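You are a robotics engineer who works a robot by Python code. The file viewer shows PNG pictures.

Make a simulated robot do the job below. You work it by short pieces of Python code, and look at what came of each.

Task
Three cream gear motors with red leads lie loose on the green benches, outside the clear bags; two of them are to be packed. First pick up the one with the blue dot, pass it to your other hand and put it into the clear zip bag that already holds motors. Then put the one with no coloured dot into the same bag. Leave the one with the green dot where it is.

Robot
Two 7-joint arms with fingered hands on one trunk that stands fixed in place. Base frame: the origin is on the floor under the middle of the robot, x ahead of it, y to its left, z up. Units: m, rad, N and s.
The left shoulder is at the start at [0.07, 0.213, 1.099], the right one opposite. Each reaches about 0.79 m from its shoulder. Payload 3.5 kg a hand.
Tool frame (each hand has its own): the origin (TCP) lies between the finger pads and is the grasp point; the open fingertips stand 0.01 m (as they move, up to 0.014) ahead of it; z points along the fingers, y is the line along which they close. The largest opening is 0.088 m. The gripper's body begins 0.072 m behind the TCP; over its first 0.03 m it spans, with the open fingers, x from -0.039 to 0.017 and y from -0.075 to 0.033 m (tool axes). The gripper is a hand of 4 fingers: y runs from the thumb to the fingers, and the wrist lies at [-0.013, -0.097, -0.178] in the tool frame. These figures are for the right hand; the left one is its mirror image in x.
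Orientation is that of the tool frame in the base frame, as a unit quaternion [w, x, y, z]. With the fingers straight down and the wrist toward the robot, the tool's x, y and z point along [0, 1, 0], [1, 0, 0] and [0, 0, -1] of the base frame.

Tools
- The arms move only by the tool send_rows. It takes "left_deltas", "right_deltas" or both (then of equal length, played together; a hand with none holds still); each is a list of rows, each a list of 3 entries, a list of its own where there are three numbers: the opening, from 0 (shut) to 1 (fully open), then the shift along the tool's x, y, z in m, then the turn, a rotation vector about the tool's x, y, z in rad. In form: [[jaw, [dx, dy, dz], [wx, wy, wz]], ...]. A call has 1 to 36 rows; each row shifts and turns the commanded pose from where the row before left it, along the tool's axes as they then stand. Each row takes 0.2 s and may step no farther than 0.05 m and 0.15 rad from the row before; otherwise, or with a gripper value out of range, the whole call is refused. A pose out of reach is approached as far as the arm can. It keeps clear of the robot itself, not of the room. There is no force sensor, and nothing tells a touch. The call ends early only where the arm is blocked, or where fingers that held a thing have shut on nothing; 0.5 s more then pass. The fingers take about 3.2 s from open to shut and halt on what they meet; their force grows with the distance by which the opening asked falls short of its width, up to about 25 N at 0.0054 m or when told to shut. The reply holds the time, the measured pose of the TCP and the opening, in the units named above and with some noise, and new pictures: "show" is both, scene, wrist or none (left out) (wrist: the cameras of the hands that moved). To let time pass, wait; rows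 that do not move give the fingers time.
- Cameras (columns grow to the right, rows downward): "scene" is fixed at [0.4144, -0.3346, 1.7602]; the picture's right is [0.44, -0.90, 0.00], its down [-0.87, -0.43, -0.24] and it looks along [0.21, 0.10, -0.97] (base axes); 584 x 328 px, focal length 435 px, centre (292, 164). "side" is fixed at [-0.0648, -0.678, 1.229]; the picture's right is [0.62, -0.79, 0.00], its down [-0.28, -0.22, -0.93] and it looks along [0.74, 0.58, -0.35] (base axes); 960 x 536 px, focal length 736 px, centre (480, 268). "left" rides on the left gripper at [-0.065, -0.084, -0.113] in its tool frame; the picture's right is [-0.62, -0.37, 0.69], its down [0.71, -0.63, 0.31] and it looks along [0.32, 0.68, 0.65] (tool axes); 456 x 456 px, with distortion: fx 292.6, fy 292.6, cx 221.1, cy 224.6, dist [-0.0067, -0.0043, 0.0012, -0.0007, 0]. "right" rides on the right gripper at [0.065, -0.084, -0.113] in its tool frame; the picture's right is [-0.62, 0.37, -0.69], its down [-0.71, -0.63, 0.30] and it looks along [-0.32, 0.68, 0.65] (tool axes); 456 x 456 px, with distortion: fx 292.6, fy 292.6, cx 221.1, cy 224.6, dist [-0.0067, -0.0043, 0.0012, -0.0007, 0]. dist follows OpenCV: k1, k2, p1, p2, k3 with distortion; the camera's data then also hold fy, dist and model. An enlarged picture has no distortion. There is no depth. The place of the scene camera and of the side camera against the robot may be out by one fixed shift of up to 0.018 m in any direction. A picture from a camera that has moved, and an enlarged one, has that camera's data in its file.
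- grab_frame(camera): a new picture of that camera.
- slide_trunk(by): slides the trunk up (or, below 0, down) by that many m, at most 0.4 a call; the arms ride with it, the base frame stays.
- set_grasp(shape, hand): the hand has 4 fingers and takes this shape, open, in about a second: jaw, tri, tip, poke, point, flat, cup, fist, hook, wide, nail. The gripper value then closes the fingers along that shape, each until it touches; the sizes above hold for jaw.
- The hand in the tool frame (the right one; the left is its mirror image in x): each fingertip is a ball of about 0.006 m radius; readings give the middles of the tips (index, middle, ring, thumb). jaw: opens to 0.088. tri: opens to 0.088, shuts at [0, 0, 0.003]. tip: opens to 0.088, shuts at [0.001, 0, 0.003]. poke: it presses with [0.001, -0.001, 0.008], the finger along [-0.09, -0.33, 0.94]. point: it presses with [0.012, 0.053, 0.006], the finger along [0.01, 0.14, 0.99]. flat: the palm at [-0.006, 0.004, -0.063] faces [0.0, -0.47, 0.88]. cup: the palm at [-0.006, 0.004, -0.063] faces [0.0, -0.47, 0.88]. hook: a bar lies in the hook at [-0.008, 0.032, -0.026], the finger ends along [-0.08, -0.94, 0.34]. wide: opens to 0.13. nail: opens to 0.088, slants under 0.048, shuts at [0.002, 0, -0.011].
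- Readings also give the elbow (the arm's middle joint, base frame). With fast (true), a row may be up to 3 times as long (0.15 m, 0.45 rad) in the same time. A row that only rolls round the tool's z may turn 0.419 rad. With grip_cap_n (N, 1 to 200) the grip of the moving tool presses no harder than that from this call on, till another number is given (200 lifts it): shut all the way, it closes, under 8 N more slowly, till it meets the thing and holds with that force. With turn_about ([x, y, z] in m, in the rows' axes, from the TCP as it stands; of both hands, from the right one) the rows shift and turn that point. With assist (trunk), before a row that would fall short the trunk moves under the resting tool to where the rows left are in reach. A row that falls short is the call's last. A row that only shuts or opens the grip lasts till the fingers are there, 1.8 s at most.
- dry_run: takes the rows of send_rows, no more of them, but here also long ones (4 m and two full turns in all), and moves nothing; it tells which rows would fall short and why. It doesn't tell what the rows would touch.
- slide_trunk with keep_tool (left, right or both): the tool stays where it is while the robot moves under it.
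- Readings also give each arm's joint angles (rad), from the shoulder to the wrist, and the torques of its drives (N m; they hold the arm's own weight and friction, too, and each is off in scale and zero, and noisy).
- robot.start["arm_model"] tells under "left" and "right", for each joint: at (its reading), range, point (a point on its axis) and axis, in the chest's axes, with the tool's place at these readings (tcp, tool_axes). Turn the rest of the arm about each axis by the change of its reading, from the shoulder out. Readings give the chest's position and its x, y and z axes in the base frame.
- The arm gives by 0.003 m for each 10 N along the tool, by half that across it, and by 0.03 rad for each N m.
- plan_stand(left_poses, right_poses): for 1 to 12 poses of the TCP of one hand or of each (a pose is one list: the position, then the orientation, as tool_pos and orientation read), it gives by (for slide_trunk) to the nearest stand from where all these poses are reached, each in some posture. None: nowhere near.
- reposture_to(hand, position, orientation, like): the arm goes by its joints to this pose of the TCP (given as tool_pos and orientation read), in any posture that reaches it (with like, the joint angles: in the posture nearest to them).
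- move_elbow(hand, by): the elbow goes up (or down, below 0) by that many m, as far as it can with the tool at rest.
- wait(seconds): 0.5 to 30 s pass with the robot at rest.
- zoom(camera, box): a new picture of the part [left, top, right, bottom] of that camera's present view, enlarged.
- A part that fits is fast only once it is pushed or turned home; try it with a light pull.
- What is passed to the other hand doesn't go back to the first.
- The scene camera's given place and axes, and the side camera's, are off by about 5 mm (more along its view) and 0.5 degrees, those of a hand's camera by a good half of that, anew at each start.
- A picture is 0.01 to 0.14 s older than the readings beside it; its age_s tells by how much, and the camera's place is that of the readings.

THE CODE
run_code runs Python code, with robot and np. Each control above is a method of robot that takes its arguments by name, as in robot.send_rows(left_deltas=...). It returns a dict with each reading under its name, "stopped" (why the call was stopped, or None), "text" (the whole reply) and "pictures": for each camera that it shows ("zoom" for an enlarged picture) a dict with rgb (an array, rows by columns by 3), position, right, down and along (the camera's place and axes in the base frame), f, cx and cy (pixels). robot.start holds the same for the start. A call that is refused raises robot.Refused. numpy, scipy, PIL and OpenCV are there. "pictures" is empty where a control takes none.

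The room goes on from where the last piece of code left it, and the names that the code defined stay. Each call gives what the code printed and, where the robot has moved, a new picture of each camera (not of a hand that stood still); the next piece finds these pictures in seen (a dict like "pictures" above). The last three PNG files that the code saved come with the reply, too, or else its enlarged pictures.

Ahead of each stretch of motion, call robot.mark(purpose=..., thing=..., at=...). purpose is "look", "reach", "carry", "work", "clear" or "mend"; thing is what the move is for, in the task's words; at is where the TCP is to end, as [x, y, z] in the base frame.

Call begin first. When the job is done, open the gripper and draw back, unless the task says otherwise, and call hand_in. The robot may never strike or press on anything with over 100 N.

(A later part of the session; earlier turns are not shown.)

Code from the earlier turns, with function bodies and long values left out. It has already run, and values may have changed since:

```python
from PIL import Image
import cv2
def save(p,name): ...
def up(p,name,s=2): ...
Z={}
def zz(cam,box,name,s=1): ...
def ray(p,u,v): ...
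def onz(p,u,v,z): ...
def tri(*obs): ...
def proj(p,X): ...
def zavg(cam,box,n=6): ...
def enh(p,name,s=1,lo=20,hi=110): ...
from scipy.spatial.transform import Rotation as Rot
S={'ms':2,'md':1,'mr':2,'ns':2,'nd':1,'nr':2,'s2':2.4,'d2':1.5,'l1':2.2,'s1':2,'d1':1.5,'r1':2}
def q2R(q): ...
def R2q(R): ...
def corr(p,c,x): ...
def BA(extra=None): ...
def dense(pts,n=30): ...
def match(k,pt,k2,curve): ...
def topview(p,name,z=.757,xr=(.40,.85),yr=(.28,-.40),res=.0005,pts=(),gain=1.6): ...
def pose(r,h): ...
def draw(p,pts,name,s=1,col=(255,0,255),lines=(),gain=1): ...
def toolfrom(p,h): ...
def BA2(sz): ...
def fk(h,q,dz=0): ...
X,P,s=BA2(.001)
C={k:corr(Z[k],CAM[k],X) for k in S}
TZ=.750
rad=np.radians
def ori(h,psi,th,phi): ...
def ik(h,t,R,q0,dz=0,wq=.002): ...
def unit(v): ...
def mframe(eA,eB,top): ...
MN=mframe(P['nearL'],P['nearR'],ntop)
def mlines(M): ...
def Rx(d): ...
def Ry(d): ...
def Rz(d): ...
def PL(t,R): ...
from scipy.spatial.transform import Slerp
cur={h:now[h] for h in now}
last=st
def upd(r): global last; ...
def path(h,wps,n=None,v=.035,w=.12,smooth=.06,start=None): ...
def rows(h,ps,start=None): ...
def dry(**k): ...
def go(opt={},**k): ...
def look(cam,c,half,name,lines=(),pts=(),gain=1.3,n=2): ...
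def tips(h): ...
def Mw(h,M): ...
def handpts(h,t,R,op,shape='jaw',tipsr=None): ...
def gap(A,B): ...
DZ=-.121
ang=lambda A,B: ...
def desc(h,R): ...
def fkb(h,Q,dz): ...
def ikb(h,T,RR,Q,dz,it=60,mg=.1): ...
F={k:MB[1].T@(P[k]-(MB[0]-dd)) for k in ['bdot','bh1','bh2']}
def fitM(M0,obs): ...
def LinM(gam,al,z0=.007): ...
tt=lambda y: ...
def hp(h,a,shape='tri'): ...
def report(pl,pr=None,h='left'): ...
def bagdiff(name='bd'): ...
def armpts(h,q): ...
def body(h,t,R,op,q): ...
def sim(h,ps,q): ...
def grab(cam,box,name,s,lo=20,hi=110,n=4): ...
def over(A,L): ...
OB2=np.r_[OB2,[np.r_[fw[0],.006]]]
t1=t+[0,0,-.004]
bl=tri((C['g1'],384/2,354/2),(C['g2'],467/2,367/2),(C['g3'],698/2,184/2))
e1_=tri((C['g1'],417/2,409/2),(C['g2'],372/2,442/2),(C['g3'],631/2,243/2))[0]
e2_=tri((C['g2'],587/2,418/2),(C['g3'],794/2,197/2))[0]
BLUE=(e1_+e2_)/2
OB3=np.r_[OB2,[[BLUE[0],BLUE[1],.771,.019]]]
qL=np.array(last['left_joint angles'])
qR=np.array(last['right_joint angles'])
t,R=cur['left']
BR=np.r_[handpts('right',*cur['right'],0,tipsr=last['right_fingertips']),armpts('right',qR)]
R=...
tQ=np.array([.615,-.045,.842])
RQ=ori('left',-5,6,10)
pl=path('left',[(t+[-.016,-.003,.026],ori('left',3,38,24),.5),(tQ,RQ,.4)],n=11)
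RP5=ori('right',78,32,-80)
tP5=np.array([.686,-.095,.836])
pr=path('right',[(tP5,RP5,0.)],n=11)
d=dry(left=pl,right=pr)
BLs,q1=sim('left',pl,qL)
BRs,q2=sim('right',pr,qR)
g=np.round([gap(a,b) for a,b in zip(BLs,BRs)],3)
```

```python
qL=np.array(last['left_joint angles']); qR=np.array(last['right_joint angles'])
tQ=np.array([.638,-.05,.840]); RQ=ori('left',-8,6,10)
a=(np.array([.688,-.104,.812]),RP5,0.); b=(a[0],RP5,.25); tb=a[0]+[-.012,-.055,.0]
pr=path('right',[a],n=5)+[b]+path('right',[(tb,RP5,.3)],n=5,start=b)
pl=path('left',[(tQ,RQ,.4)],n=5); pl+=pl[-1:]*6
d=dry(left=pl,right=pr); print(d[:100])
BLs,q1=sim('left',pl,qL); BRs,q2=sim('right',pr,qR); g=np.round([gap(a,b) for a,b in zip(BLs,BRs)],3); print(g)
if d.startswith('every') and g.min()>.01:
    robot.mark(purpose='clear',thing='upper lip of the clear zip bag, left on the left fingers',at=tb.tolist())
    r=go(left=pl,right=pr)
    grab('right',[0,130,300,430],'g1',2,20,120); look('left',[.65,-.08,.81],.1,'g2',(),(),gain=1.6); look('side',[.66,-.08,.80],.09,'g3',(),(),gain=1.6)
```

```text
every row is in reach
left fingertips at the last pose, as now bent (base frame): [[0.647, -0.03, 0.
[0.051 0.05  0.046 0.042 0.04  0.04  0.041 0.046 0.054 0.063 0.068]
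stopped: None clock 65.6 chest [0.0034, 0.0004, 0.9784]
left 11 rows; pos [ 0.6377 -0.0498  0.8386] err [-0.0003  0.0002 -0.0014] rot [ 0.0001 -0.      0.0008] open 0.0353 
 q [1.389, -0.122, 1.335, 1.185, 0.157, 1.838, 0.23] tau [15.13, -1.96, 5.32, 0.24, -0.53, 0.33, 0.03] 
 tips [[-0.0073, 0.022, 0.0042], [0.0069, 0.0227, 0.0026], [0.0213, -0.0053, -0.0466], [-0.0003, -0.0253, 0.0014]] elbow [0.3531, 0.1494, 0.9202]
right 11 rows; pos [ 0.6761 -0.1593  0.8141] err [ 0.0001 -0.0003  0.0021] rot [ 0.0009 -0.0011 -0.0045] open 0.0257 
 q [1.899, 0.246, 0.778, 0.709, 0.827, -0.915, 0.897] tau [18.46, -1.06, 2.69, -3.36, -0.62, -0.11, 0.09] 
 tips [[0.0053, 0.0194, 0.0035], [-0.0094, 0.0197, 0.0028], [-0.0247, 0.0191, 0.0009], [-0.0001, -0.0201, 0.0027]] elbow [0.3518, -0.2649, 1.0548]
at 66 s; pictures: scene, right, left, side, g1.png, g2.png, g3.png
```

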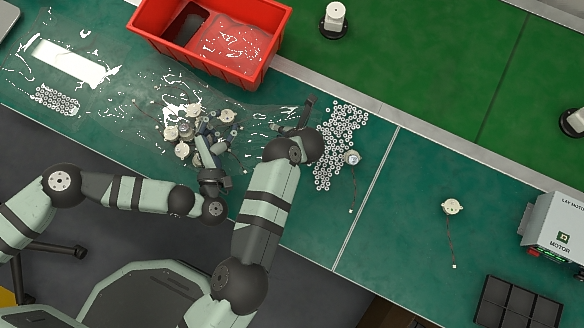

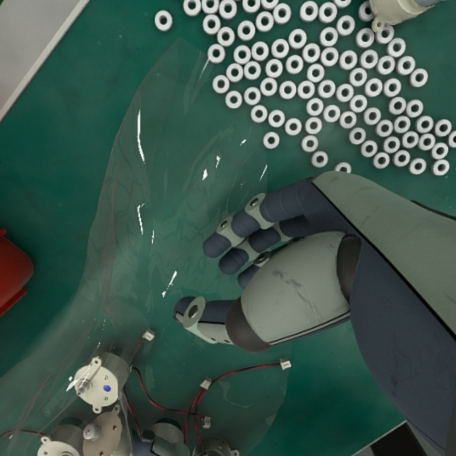

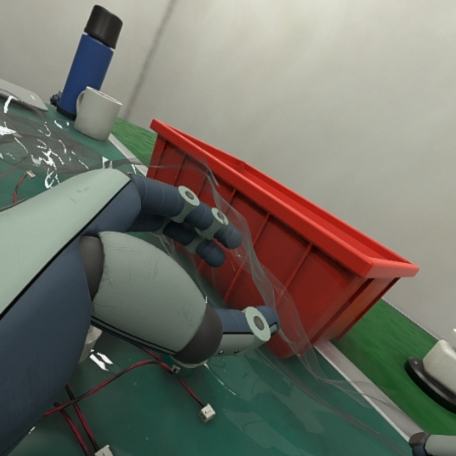

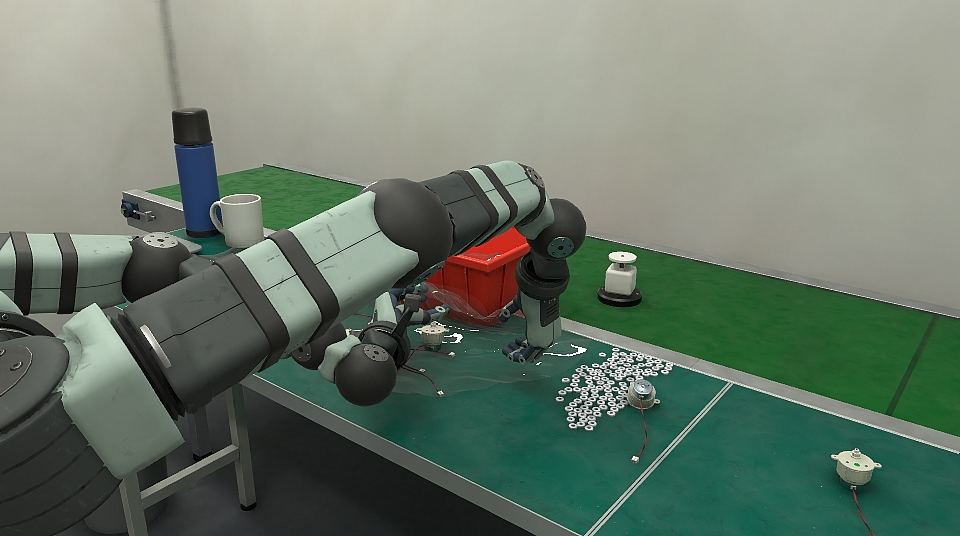

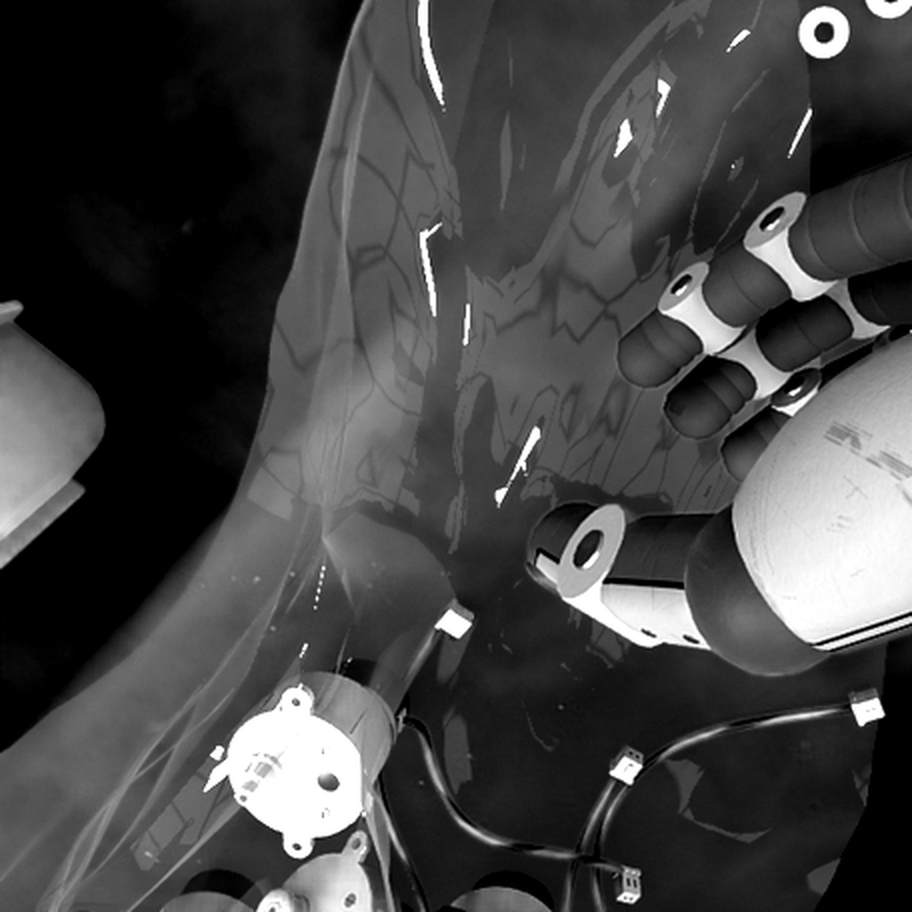

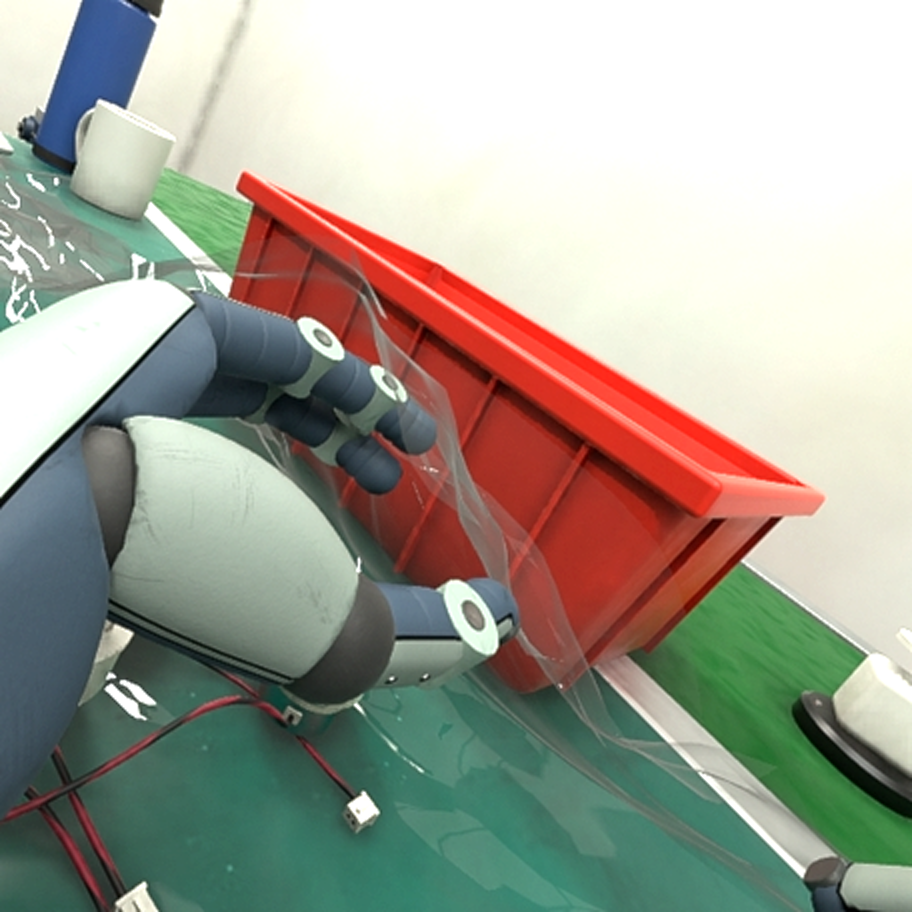

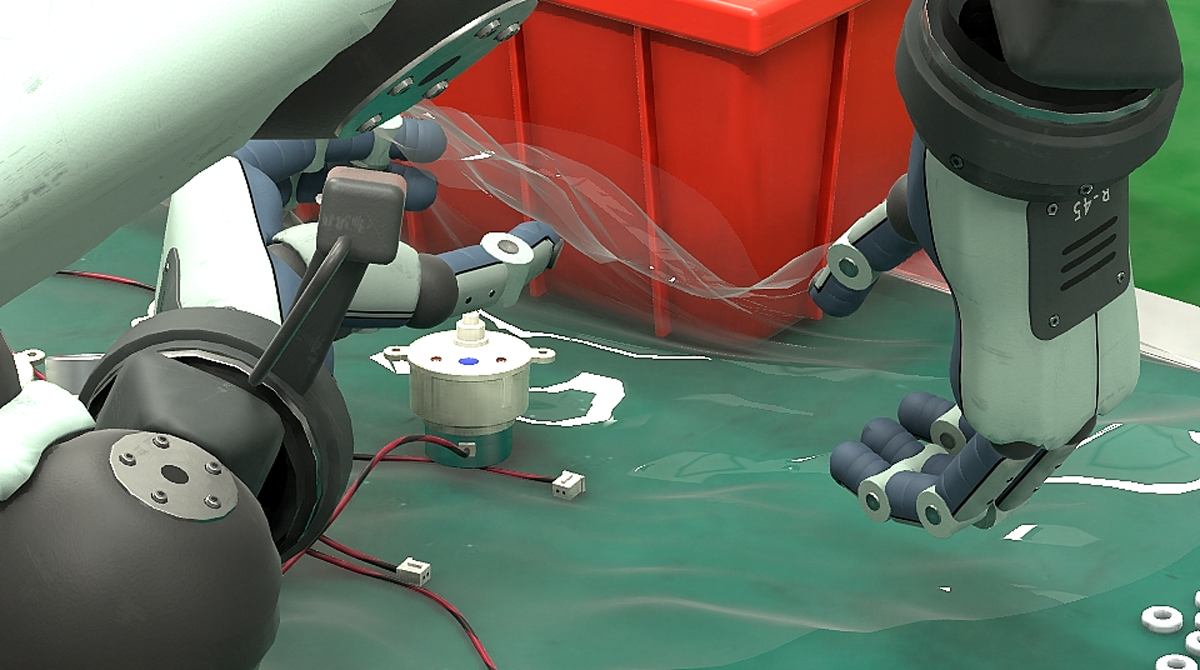

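```python
qL=np.array(last['left_joint angles']); qR=np.array(last['right_joint angles'])
print('blue ears',tri((C['g1'],296/2,701/2),(C['g3'],542/1.25,353/1.25)),tri((C['g1'],297/2,847/2),(C['g3'],396/1.25,351/1.25)),'conn',tri((C['g1'],455/2,620/2),(C['g3'],569/1.25,485/1.25)))
cg=dense([(420,115),(480,180),(560,235),(610,262),(700,290),(740,297),(800,290)])
for pt in [(455,250),(450,450),(450,560),(430,660),(400,710),(370,800)]: print(pt,*match('g1',pt,'g3',cg))
def RinMf(gam,al,z0):
    y=np.array([np.cos(rad(gam)),np.sin(rad(gam)),0]); z=np.array([0,0,-1.]); R=np.stack([np.cross(y,z),y,z],1)@Ry(al)
    return np.array([0,0,z0])-R@np.array([0,0,.003]),R
g=RinMf(76,15,.010); TG2=MN[0]+MN[1]@g[0]; RG2=MN[1]@g[1]; print(desc('right',RG2),TG2)
for y in (.02,.029): print([(TG2+RG2@f).round(4) for f in ([.007,y,.003],[-.007,y,.003],[0,-y,.002])])
tpre=TG2+.06*MN[1][:,2]
pr=path('right',[(cur['right'][0]+[0,-.06,.02],Slerp([0,1],Rot.from_matrix([cur['right'][1],RG2]))(.25).as_matrix(),.5),(tpre,RG2,1.)],v=.022,w=.1)
print(len(pr),dry(right=pr+[(TG2,RG2,.52)]))
BL=np.r_[handpts('left',*cur['left'],.035,'tri'),armpts('left',qL)]
BRs,q2=sim('right',pr,qR); print(np.round([gap(a,BL) for a in BRs],3),np.round([(a[:,2]-a[:,3]).min()-TZ for a in BRs],3),np.round([gap(a,np.array([[.705,-.34,.77,.025]])) for a in BRs],3),q2,sep='\n')
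```

```text
blue ears (array([ 0.6762, -0.0442,  0.779 ]), [0.0002, 0.0002]) (array([ 0.6499, -0.013 ,  0.7804]), [0.0001, 0.0001]) conn (array([ 0.6576, -0.0692,  0.7534]), [0.0, 0.0])
(455, 250) [ 0.7089 -0.1384  0.8045] 0.0248 [800. 290.]
(450, 450) [ 0.6938 -0.1284  0.8112] 0.0078 [800. 290.]
(450, 560) [ 0.6841 -0.1254  0.8183] 0.0001 [794.  290.7]
(430, 660) [ 0.673  -0.1065  0.8166] 0.0 [712.  292.1]
(400, 710) [ 0.6702 -0.0954  0.8176] 0.0001 [673.  281.6]
(370, 800) [ 0.6626 -0.08    0.8215] 0.0 [610. 262.]
[ 20.  55. -14.] [ 0.7053 -0.3407  0.7682]
[array([ 0.7155, -0.3595,  0.7667]), array([ 0.7038, -0.36  ,  0.759 ]), array([ 0.7037, -0.3207,  0.7694])]
[array([ 0.7167, -0.3683,  0.7655]), array([ 0.7051, -0.3688,  0.7577]), array([ 0.7025, -0.3119,  0.7706])]
11 every row is in reach
right fingertips at the last pose, as now bent (base frame): [[0.714, -0.359, 0.765], [0.703, -0.359, 0.757], [0.689, -0.36, 0.75], [0.705, -0.321, 0.767]]
[0.076 0.092 0.108 0.122 0.126 0.128 0.125 0.121 0.117 0.112 0.109]
[0.038 0.044 0.049 0.05  0.049 0.047 0.046 0.046 0.046 0.048 0.049]
[0.092 0.084 0.07  0.057 0.04  0.025 0.017 0.011 0.018 0.034 0.043]
[ 2.1012  0.3801  0.5449  1.1623  0.9123 -0.0222  0.8859]
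at 66 s; pictures: scene, side
```

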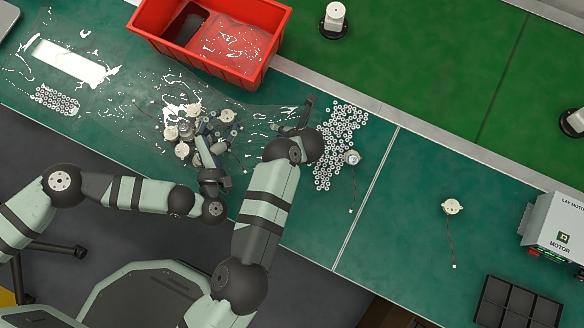

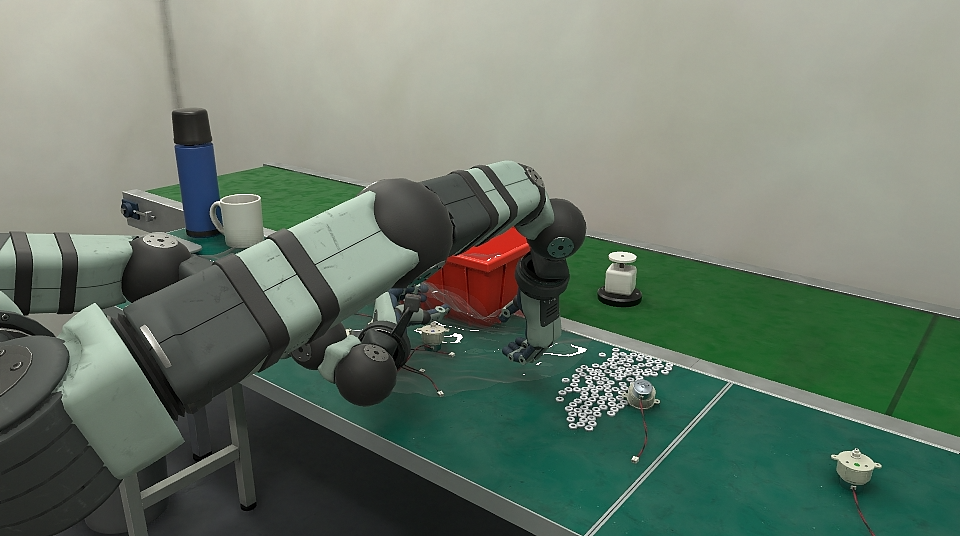

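```python
BLUE=np.array([.663,-.0286,.78]); OB3[-1]=[.663,-.0286,.769,.019]
pr=path('right',[(cur['right'][0]+[0,-.07,.035],Slerp([0,1],Rot.from_matrix([cur['right'][1],RG2]))(.3).as_matrix(),.5),(tpre,RG2,1.)],v=.022,w=.1)
BRs,q2=sim('right',pr,qR); print(np.round([gap(a,np.array([[.705,-.34,.77,.025]])) for a in BRs],3))
d=dry(right=pr)
if d.startswith('every'):
    robot.mark(purpose='reach',thing='gear motor with no coloured dot',at=TG2.tolist())
    r=go(right=pr); r=upd(robot.set_grasp(shape='tri',hand='right')); print(r['right_fingertips'])
    look('right',TG2,.07,'g1',mlines(MN),tips('right')); look('side',TG2+[0,0,.025],.06,'g2',mlines(MN),tips('right')); grab('scene',[150,75,330,176],'g3',2,20,130)
```

```text
[0.093 0.087 0.075 0.067 0.051 0.036 0.025 0.017 0.021 0.034 0.043]
stopped: None clock 68.4 chest [0.0026, -0.0017, 0.9795]
right 11 rows; pos [ 0.6873 -0.3505  0.8222] err [ 0.0001  0.0008 -0.0021] rot [-0.0035  0.0007  0.0059] open 0.0814 
 q [2.103, 0.408, 0.593, 1.189, 0.944, 0.019, 0.867] tau [16.69, -2.2, 3.41, -3.62, -0.16, 0.44, 0.06] 
 tips [[0.005, 0.0469, 0.0035], [-0.0096, 0.0506, 0.0026], [-0.0234, 0.0501, 0.0004], [-0.0006, -0.0486, 0.0014]] elbow [0.3225, -0.3176, 1.0985]
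[[0.0069, 0.0492, 0.0023], [-0.0074, 0.0501, 0.0031], [-0.0216, -0.0055, -0.043], [-0.0003, -0.05, 0.0013]]
at 70 s; pictures: scene, right, side, g1.png, g2.png, g3.png
```

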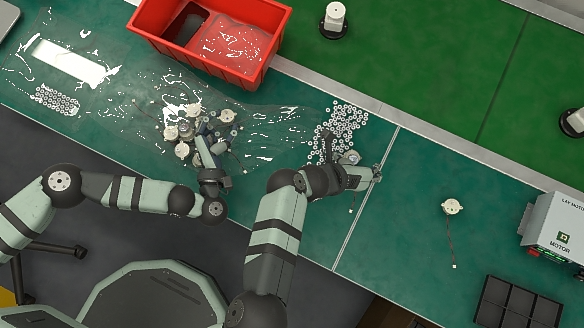

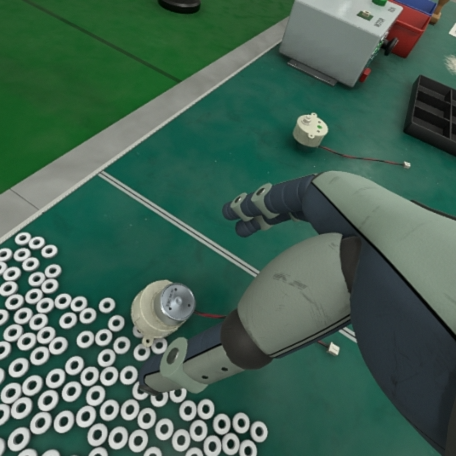

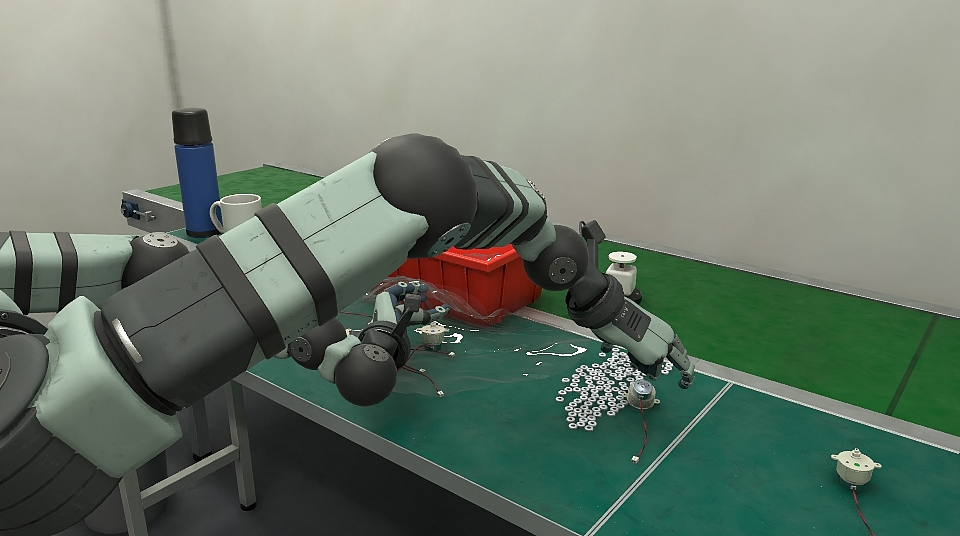

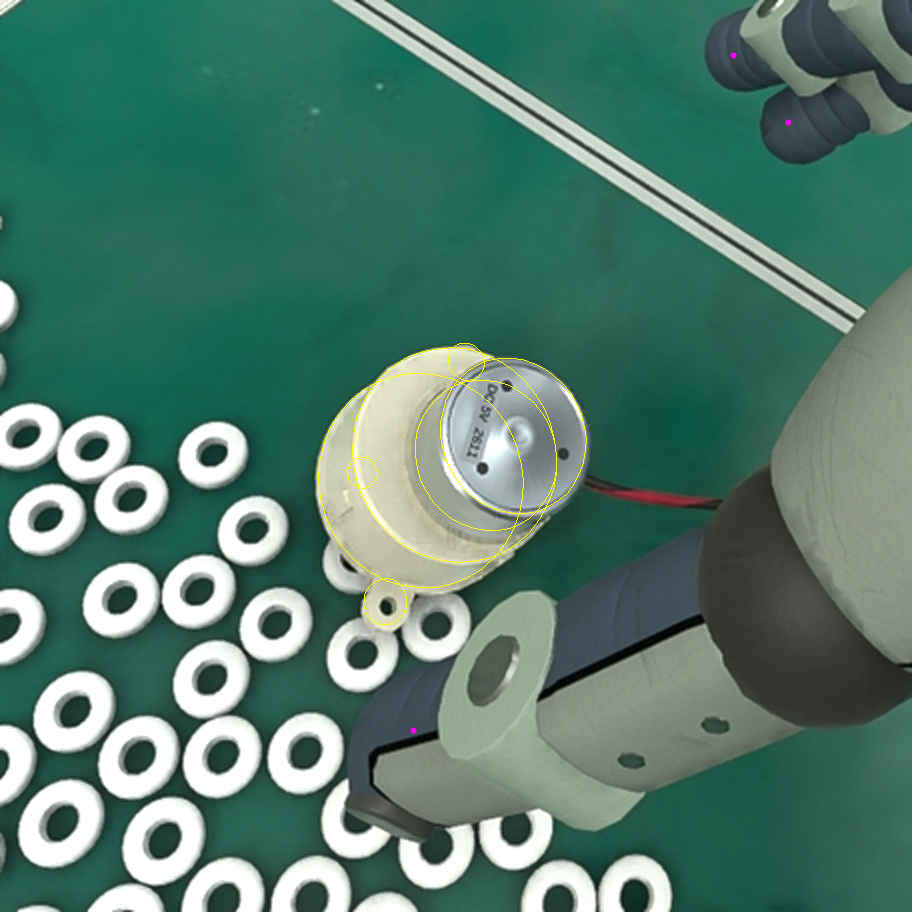

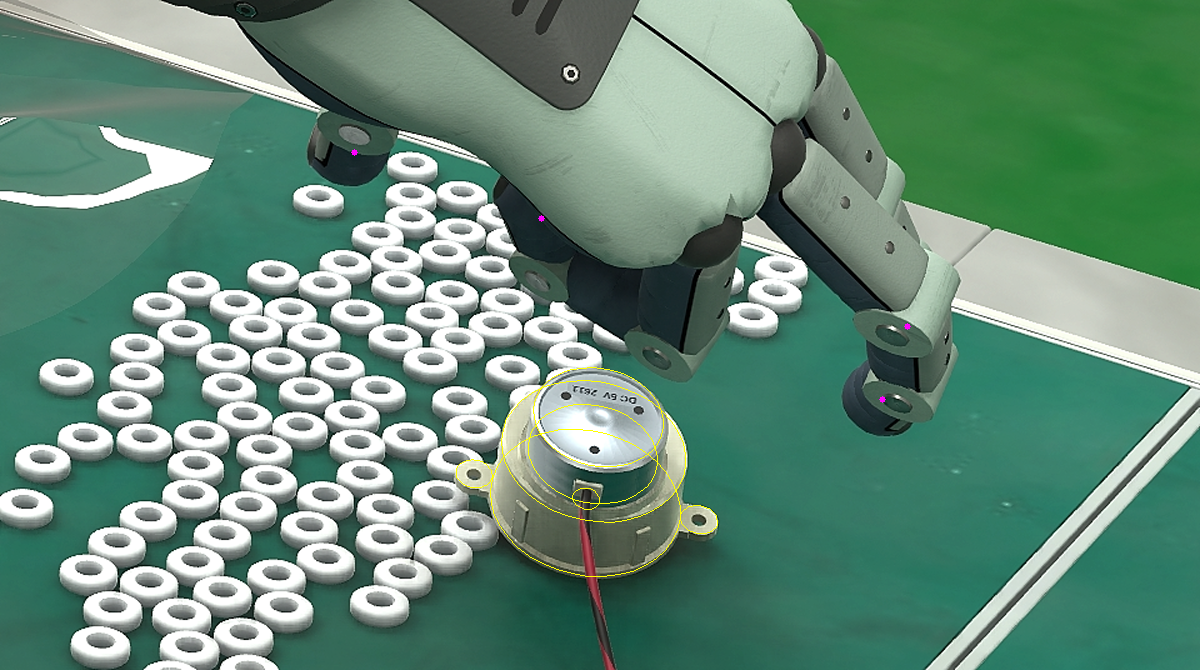

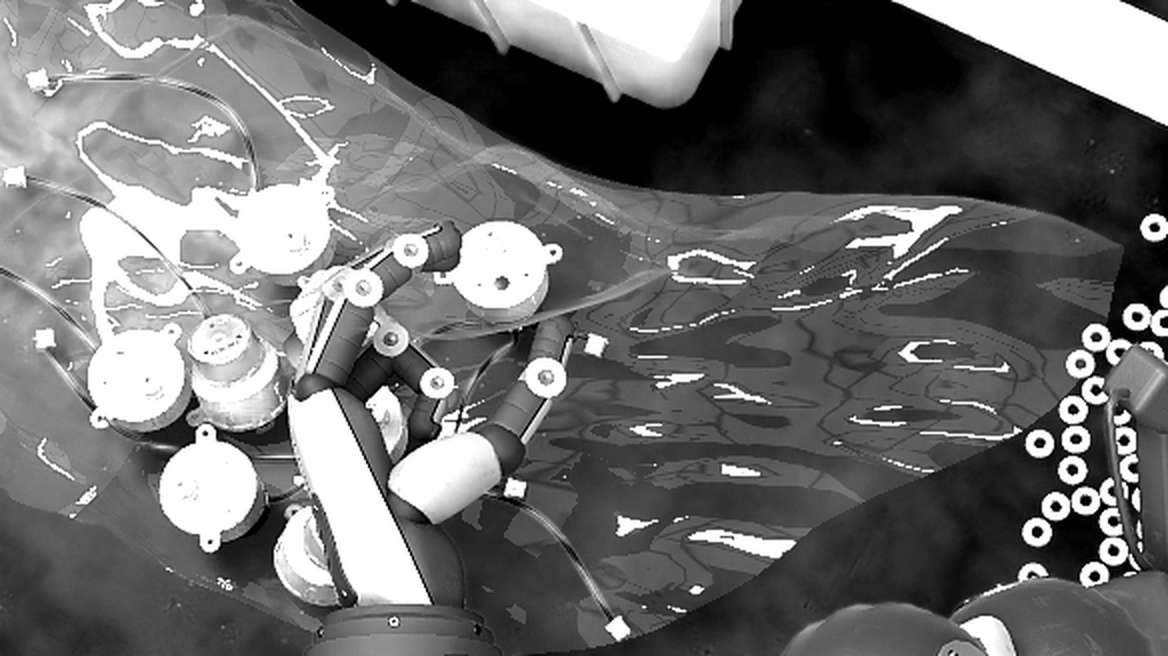

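```python
TG2b=TG2+[0,0,.0008]
pr=path('right',[(TG2b+.018*MN[1][:,2],RG2,.5),(TG2b,RG2,.5)],n=11)
r=go(dict(grip_cap_n=15),right=pr+[(TG2b,RG2,.24)])
print([MN[1].T@(q-MN[0]) for q in tips('right')])
look('right',TG2,.05,'g1',mlines(MN),tips('right')); look('side',TG2+[0,0,.01],.05,'g2',mlines(MN),tips('right'))
```

```text
stopped: None clock 76.0 chest [0.0027, -0.0016, 0.9795]
right 12 rows; pos [ 0.7052 -0.3435  0.7693] err [-0.0001 -0.0028  0.0003] rot [-0.0063 -0.0006 -0.0056] open 0.0267 
 q [1.941, 0.339, 0.583, 1.044, 0.88, 0.031, 0.892] tau [18.25, -1.55, 2.81, -3.36, -0.15, 0.49, 0.06] 
 tips [[0.0071, 0.0197, 0.0034], [-0.008, 0.0192, 0.0032], [-0.0214, -0.0065, -0.0488], [0.0003, -0.0195, 0.0018]] elbow [0.3428, -0.296, 1.0596]
[array([-0.0013,  0.0233,  0.0132]), array([0.0128, 0.0193, 0.0095]), array([ 0.032 , -0.0125,  0.056 ]), array([-0.0041, -0.0164,  0.0127])]
at 76 s; pictures: scene, right, side, g1.png, g2.png
```

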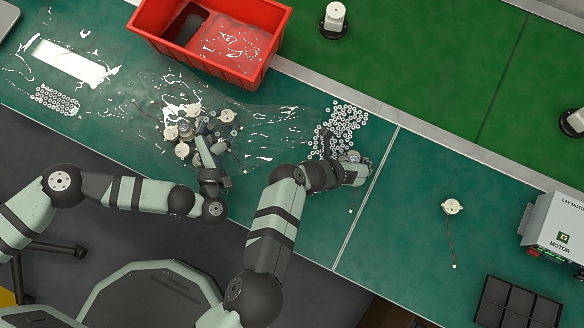

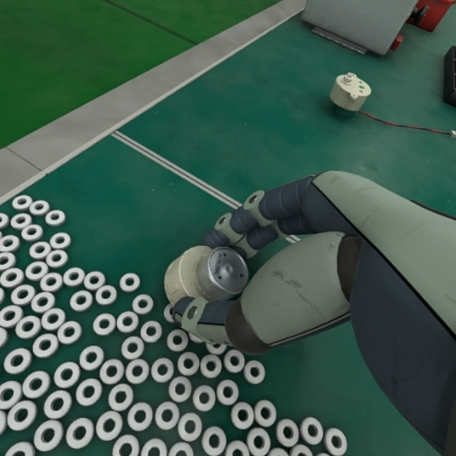

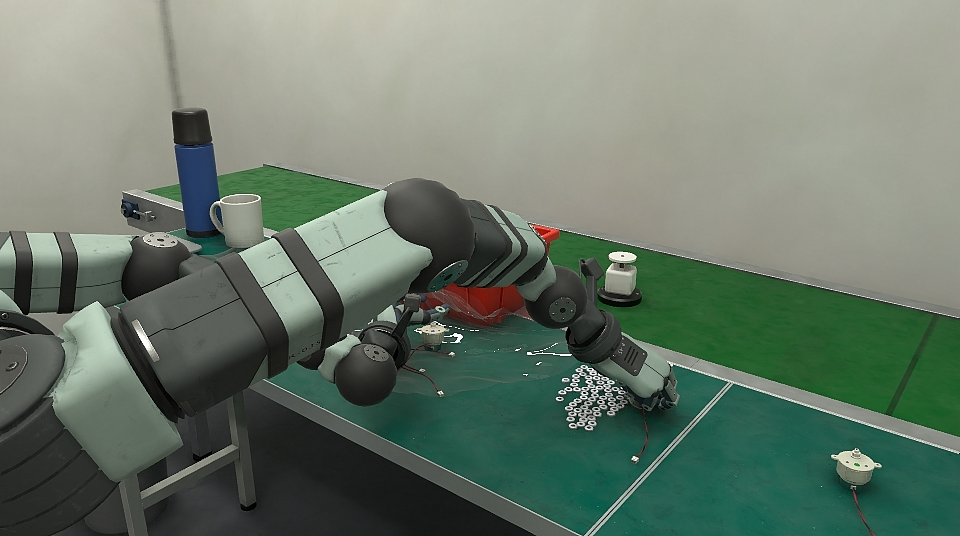

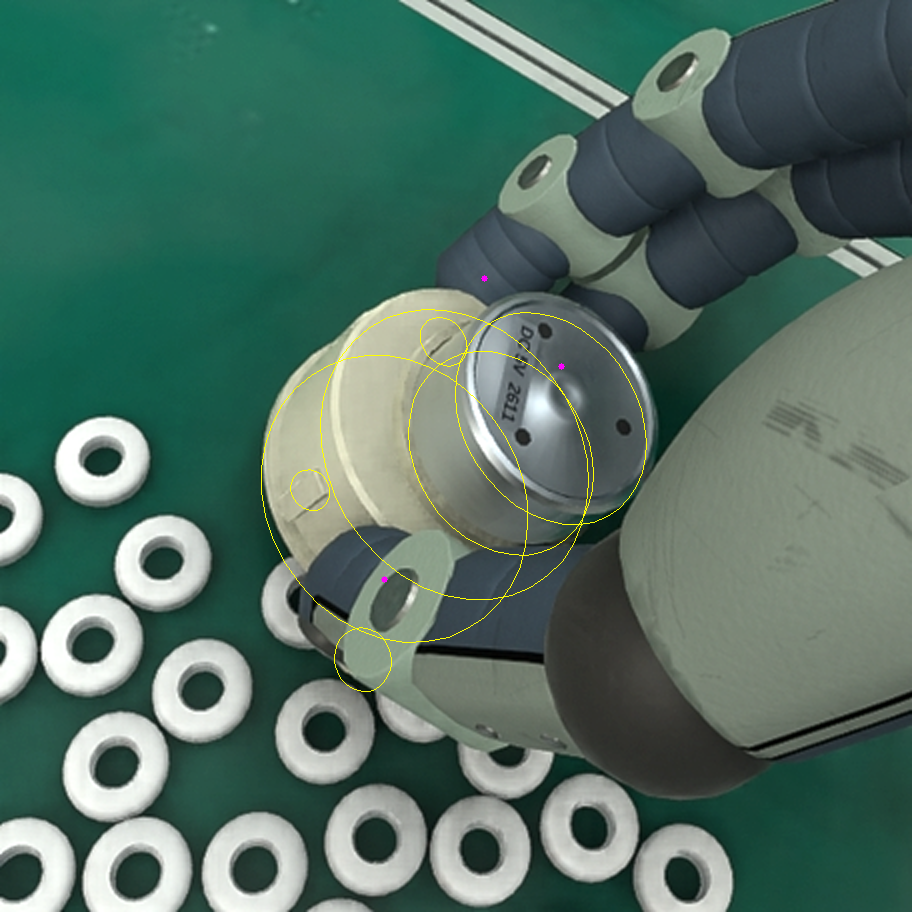

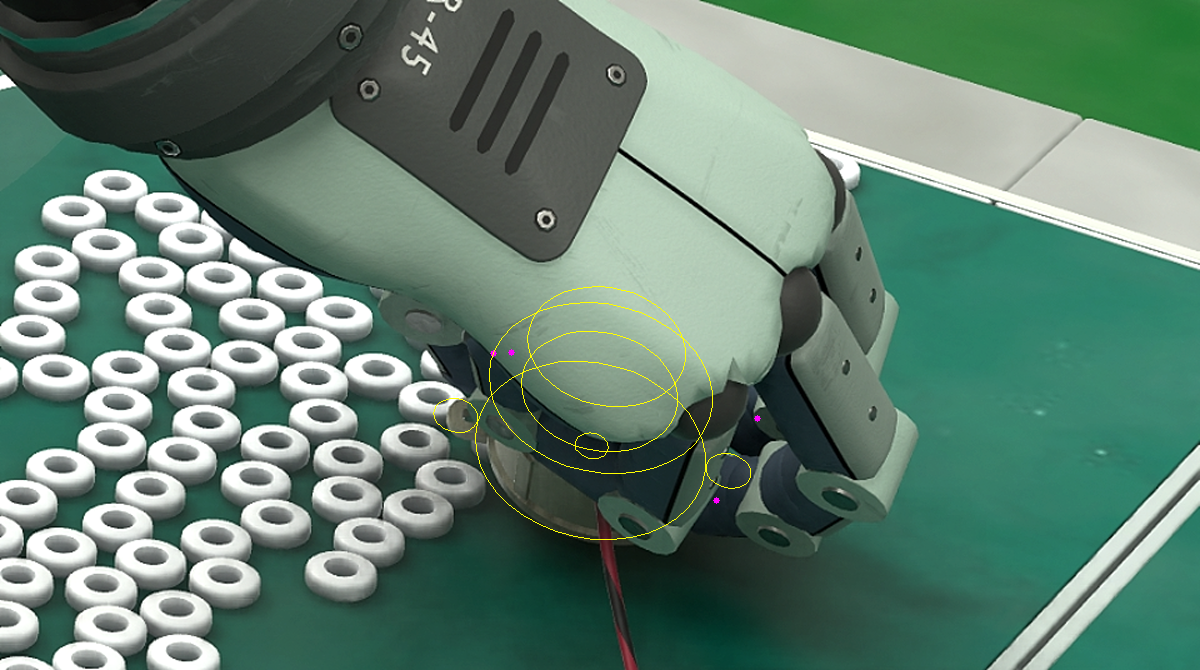

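```python
F['h3']=MN[1].T@(P['nc']-MN[0]); F['eL']=np.array([0,-.0205,.0015])
M=fitM(MN,[('g1','bh1',(523,437)),('g1','bh2',(544,331)),('g1','h3',(623,427)),('g2','eL',(466,416))])
NinR=(cur['right'][1].T@(M[0]-cur['right'][0]),cur['right'][1].T@M[1]); print(NinR,[M[1].T@(q-M[0]) for q in tips('right')])
def enh2(name,k=6):
    a=Z[name]['avg']; b=cv2.GaussianBlur(a,(0,0),12); o=np.clip(b*1.3+(a-b)*k,0,255).astype(np.uint8); s=S[name]
    Image.fromarray(cv2.resize(o,None,fx=s,fy=s,interpolation=cv2.INTER_CUBIC)).save(name+'.png')
grab('left',[200,200,456,456],'e1',2.2); enh2('e1',3)
grab('side',[400,275,600,387],'e2',1.4); enh2('e2',3)
grab('scene',[205,90,335,163],'e3',2.2); enh2('e3',3)
```

```text
fit [-0.0004 -0.0018 -0.0001 -0.0312 -0.0106 -0.0254] [-0.4 -0.   0.3  2.8  0.2 -2.1  0.8 -0.6]
(array([-0.0034, -0.0009,  0.0137]), array([[-0.9396,  0.2025,  0.2761],
       [ 0.2206,  0.9747,  0.0356],
       [-0.2619,  0.0943, -0.9605]])) [array([-0.0026,  0.0213,  0.0136]), array([0.0115, 0.0177, 0.0096]), array([ 0.032 , -0.015 ,  0.0549]), array([-0.0045, -0.0185,  0.0118])]
at 76 s; pictures: e1.png, e2.png, e3.png
```

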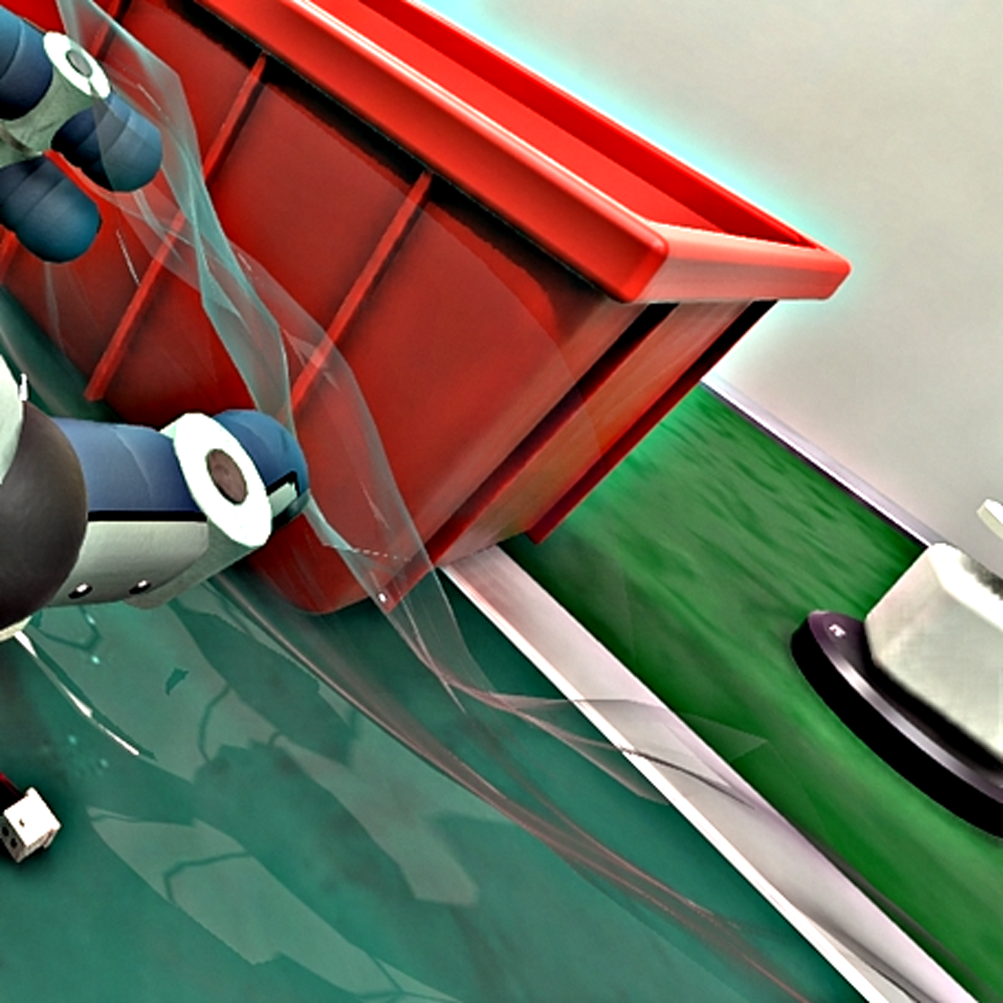

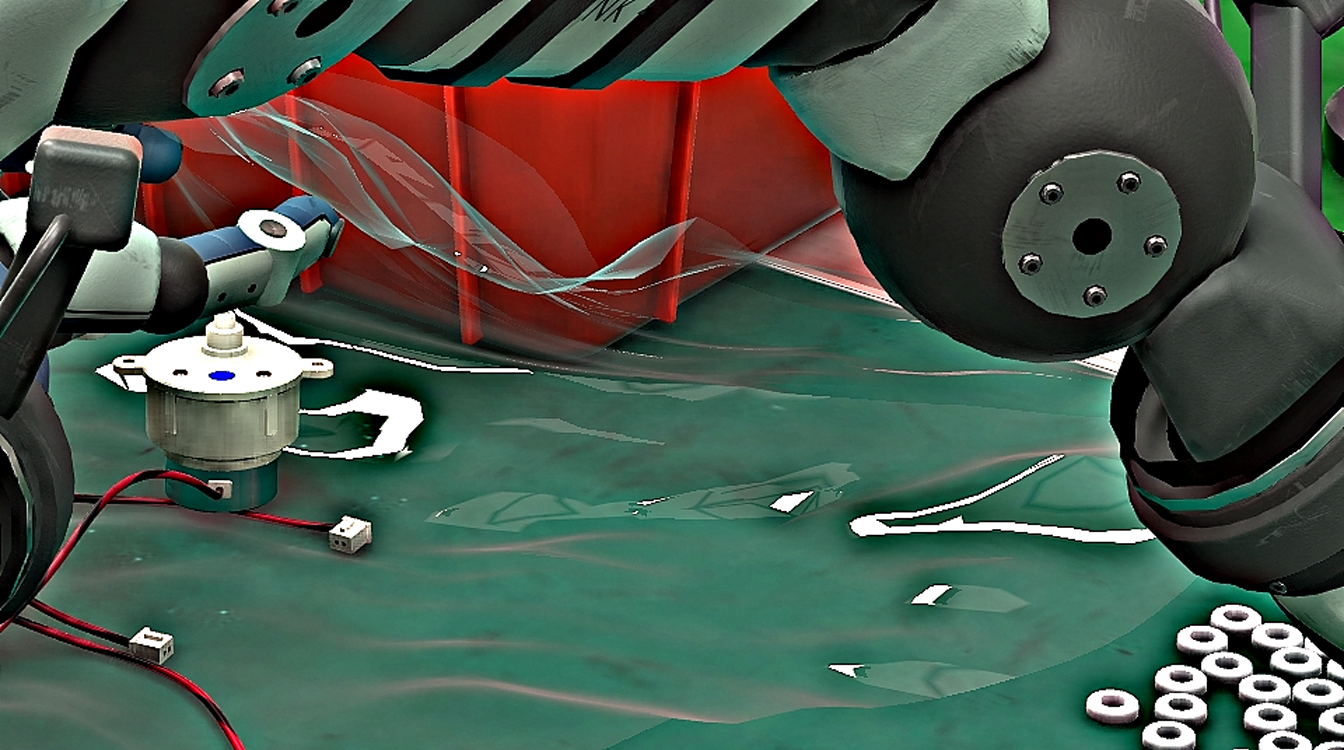

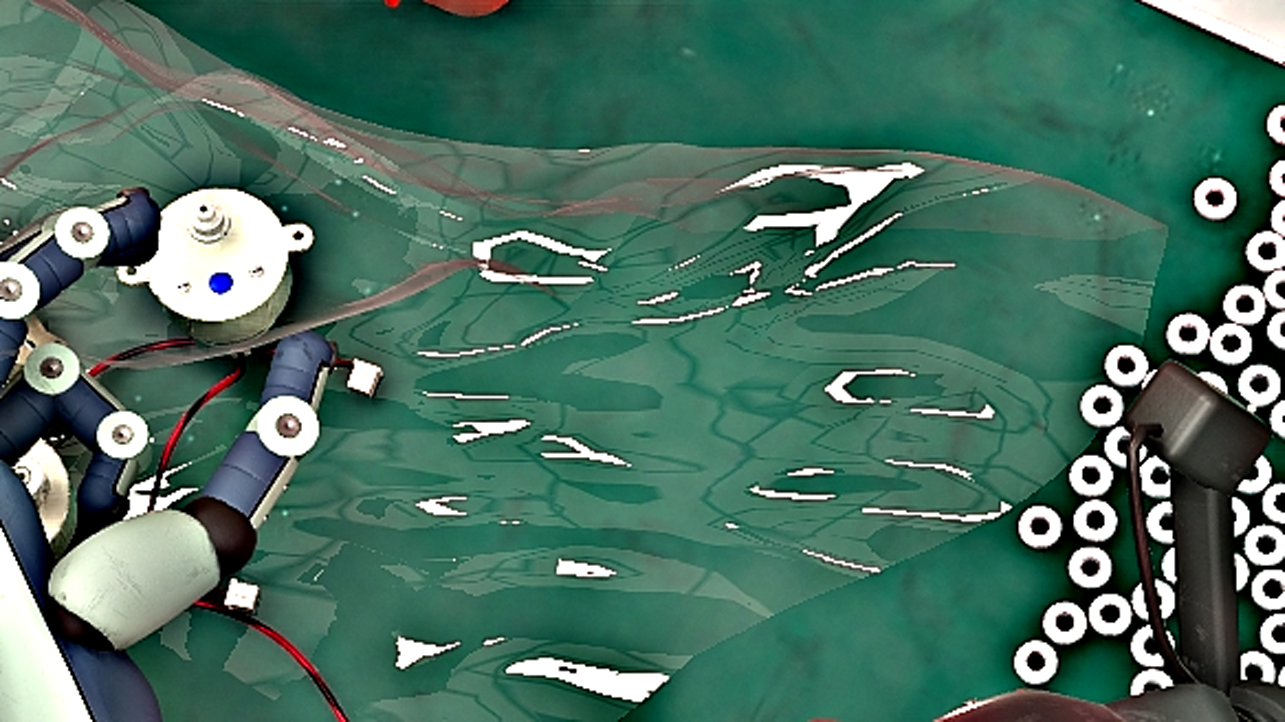

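```python
cs=dense([(215,120),(250,160),(340,215),(395,245),(470,270),(530,290),(590,282),(640,250),(695,220)]); c3=dense([(60,365),(130,365),(290,330),(390,298),(470,262),(560,280)])
for pt in [(200,280),(285,420),(320,530),(440,670),(500,700),(660,700)]: print(pt,*match('e1',pt,'e2',cs)[:2],*match('e1',pt,'e3',c3)[:2])
qR=np.array(last['right_joint angles']); OB4=np.r_[OB3[:-1],[[.663,-.0286,.772,.0175],[.6762,-.0442,.779,.0035]]]
for s2 in [(.645,-.066),(.655,-.069),(.664,-.07)]:
  for o in [(95,40,8),(102,40,10),(108,40,12)]:
    R=ori('right',*o); Mr=(R@NinR[0],R@NinR[1]); low=min(l[:,2].min() for l in mlines(Mr)); c=Mr[0]+Mr[1]@[0,0,.008]; T=np.array([s2[0]-c[0],s2[1]-c[1],TZ-low+.002])
    q,e=ikb('right',T[None],R[None],qR,DZ,mg=.05); A=body('right',T,R,.04,q[0]); Bm=np.array([np.r_[T+c,.0175]])
    print(s2,o,T,'e %.3f left %.3f obst %.3f motor %.3f low %.3f tilt %.0f lead %.0f'%(e[0],gap(A,BL),gap(A,OB4),gap(Bm,OB4),(A[:,2]-A[:,3]).min()-TZ,np.degrees(np.arccos(Mr[1][2,2])),np.degrees(np.arctan2(Mr[1][1,0],Mr[1][0,0]))),q.round(1))
```

```text
(200, 280) [ 0.6317 -0.0608  0.8507] 0.0 [ 0.6282 -0.0628  0.8521] 0.0
(285, 420) [ 0.6245 -0.0818  0.8493] 0.0 [ 0.6431 -0.0736  0.8404] 0.0001
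(320, 530) [ 0.6476 -0.0828  0.8315] 0.0 [ 0.6566 -0.0798  0.8267] 0.0001
(440, 670) [ 0.6356 -0.1039  0.8371] 0.0 [ 0.6811 -0.0954  0.8125] 0.0001
(500, 700) [ 0.6132 -0.1125  0.8511] 0.0 [ 0.6818 -0.1027  0.8158] 0.0002
(660, 700) [ 0.7153 -0.1138  0.8176] 0.0 [ 0.6796 -0.116   0.8323] 0.0001
(0.645, -0.066) (95, 40, 8) [ 0.6458 -0.0697  0.7731] e 0.000 left 0.003 obst 0.007 motor 0.007 low 0.011 tilt 34 lead -61 [[ 1.8  0.4  0.5  1.2 -0.4 -0.2 -0.1]]
(0.645, -0.066) (102, 40, 10) [ 0.6462 -0.0696  0.7731] e 0.000 left 0.012 obst 0.005 motor 0.007 low 0.011 tilt 34 lead -52 [[ 1.7  0.4  0.6  1.1 -0.5 -0.4 -0.2]]
(0.645, -0.066) (108, 40, 12) [ 0.6465 -0.0695  0.7731] e 0.000 left 0.024 obst 0.003 motor 0.007 low 0.011 tilt 34 lead -44 [[ 1.6  0.4  0.7  0.8 -0.6 -0.7 -0.2]]
(0.655, -0.069) (95, 40, 8) [ 0.6558 -0.0727  0.7731] e 0.000 left 0.012 obst 0.010 motor 0.006 low 0.011 tilt 34 lead -61 [[ 1.8  0.4  0.6  1.2 -0.4 -0.3 -0.1]]
(0.655, -0.069) (102, 40, 10) [ 0.6562 -0.0726  0.7731] e 0.000 left 0.023 obst 0.006 motor 0.006 low 0.011 tilt 34 lead -52 [[ 1.7  0.4  0.6  1.  -0.5 -0.5 -0.1]]
(0.655, -0.069) (108, 40, 12) [ 0.6565 -0.0725  0.7731] e 0.000 left 0.033 obst 0.003 motor 0.006 low 0.011 tilt 34 lead -44 [[ 1.6  0.4  0.7  0.7 -0.6 -0.7 -0.1]]
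(0.664, -0.07) (95, 40, 8) [ 0.6648 -0.0737  0.7731] e 0.000 left 0.021 obst 0.014 motor 0.007 low 0.011 tilt 34 lead -61 [[ 1.8  0.4  0.6  1.1 -0.4 -0.3 -0.1]]
(0.664, -0.07) (102, 40, 10) [ 0.6652 -0.0736  0.7731] e 0.000 left 0.031 obst 0.010 motor 0.007 low 0.011 tilt 34 lead -52 [[ 1.7  0.4  0.6  0.9 -0.5 -0.5 -0.1]]
(0.664, -0.07) (108, 40, 12) [ 0.6655 -0.0735  0.7731] e 0.000 left 0.035 obst 0.007 motor 0.007 low 0.011 tilt 34 lead -44 [[ 1.5  0.3  0.8  0.6 -0.6 -0.8 -0.1]]
at 76 s; pictures: none, as the robot has not moved
```

```python
ce=dense([(300,90),(400,108),(450,130),(500,160),(560,210),(590,270)])
for pt in [(300,100),(430,200),(560,340),(600,470),(630,600)]: print(pt,*match('e1',pt,'e2',ce)[:2])
RI=ori('right',105,38,11); tI=np.array([.6563,-.0726,.7735]); SL=Slerp([0,1],Rot.from_matrix([cur['right'][1],RI])); t=cur['right'][0]
pr=path('right',[(t+[-.006,-.005,.045],SL(.02).as_matrix(),.24),([.675,-.325,.875],SL(.3).as_matrix(),.24),([.648,-.21,.875],SL(.8).as_matrix(),.24),([.644,-.15,.845],SL(.96).as_matrix(),.24),([.647,-.122,.795],RI,.24)],v=.02,w=.1,smooth=.04)
pi=path('right',[([.652,-.098,.779],RI,.24),(tI,RI,.24)],n=5,start=pr[-1])
d=dry(right=pr+pi); print(len(pr),d[:100])
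BRs,q2=sim('right',pr+pi,qR); g=np.round([gap(a,BL) for a in BRs],3); print(g,np.round([(a[:,2]-a[:,3]).min()-TZ for a in BRs],3),sep='\n')
if d.startswith('every') and g.min()>.012:
    robot.mark(purpose='carry',thing='gear motor with no coloured dot, into the clear zip bag',at=tI.tolist())
    r=go(right=pr); M=Mw('right',NinR)
    look('right',[.66,-.09,.785],.09,'g1',mlines(M),(),gain=1.6); look('side',[.67,-.14,.79],.09,'g2',(),(),gain=1.6); look('scene',[.68,-.14,.77],.1,'g3',(),(),gain=1.3)
```

```text
(300, 100) [ 0.6326 -0.0681  0.8696] 0.0094
(430, 200) [ 0.6226 -0.0844  0.8737] 0.0031
(560, 340) [ 0.62   -0.0991  0.8739] 0.0
(600, 470) [ 0.649  -0.1017  0.8588] 0.0
(630, 600) [ 0.6649 -0.1089  0.8447] 0.0
24 every row is in reach
right fingertips at the last pose, as now bent (base frame): [[0.671, -0.058, 
[0.081 0.094 0.108 0.121 0.133 0.144 0.155 0.164 0.165 0.159 0.152 0.147
 0.142 0.137 0.131 0.122 0.114 0.105 0.088 0.072 0.056 0.045 0.042 0.043
 0.043 0.043 0.037 0.032 0.031]
[0.013 0.032 0.048 0.062 0.074 0.085 0.096 0.104 0.108 0.109 0.109 0.109
 0.109 0.11  0.11  0.11  0.109 0.104 0.096 0.087 0.074 0.058 0.041 0.032
 0.029 0.021 0.015 0.012 0.011]
stopped: None clock 81.5 chest [0.0027, -0.0018, 0.9795]
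right 24 rows; pos [ 0.6458 -0.1207  0.7947] err [-0.0012  0.0013 -0.0003] rot [ 0.0029 -0.001   0.0013] open 0.0255 
 q [1.7, 0.56, 0.761, 1.0, -0.443, -0.688, -0.283] tau [18.42, -0.32, 4.9, -2.1, -1.22, 0.23, 0.1] 
 tips [[0.0081, 0.0184, 0.0034], [-0.0082, 0.0181, 0.0036], [-0.0208, -0.0048, -0.0547], [0.001, -0.0199, 0.0023]] elbow [0.3302, -0.356, 0.9895]
at 81 s; pictures: scene, right, side, g1.png, g2.png, g3.png
```

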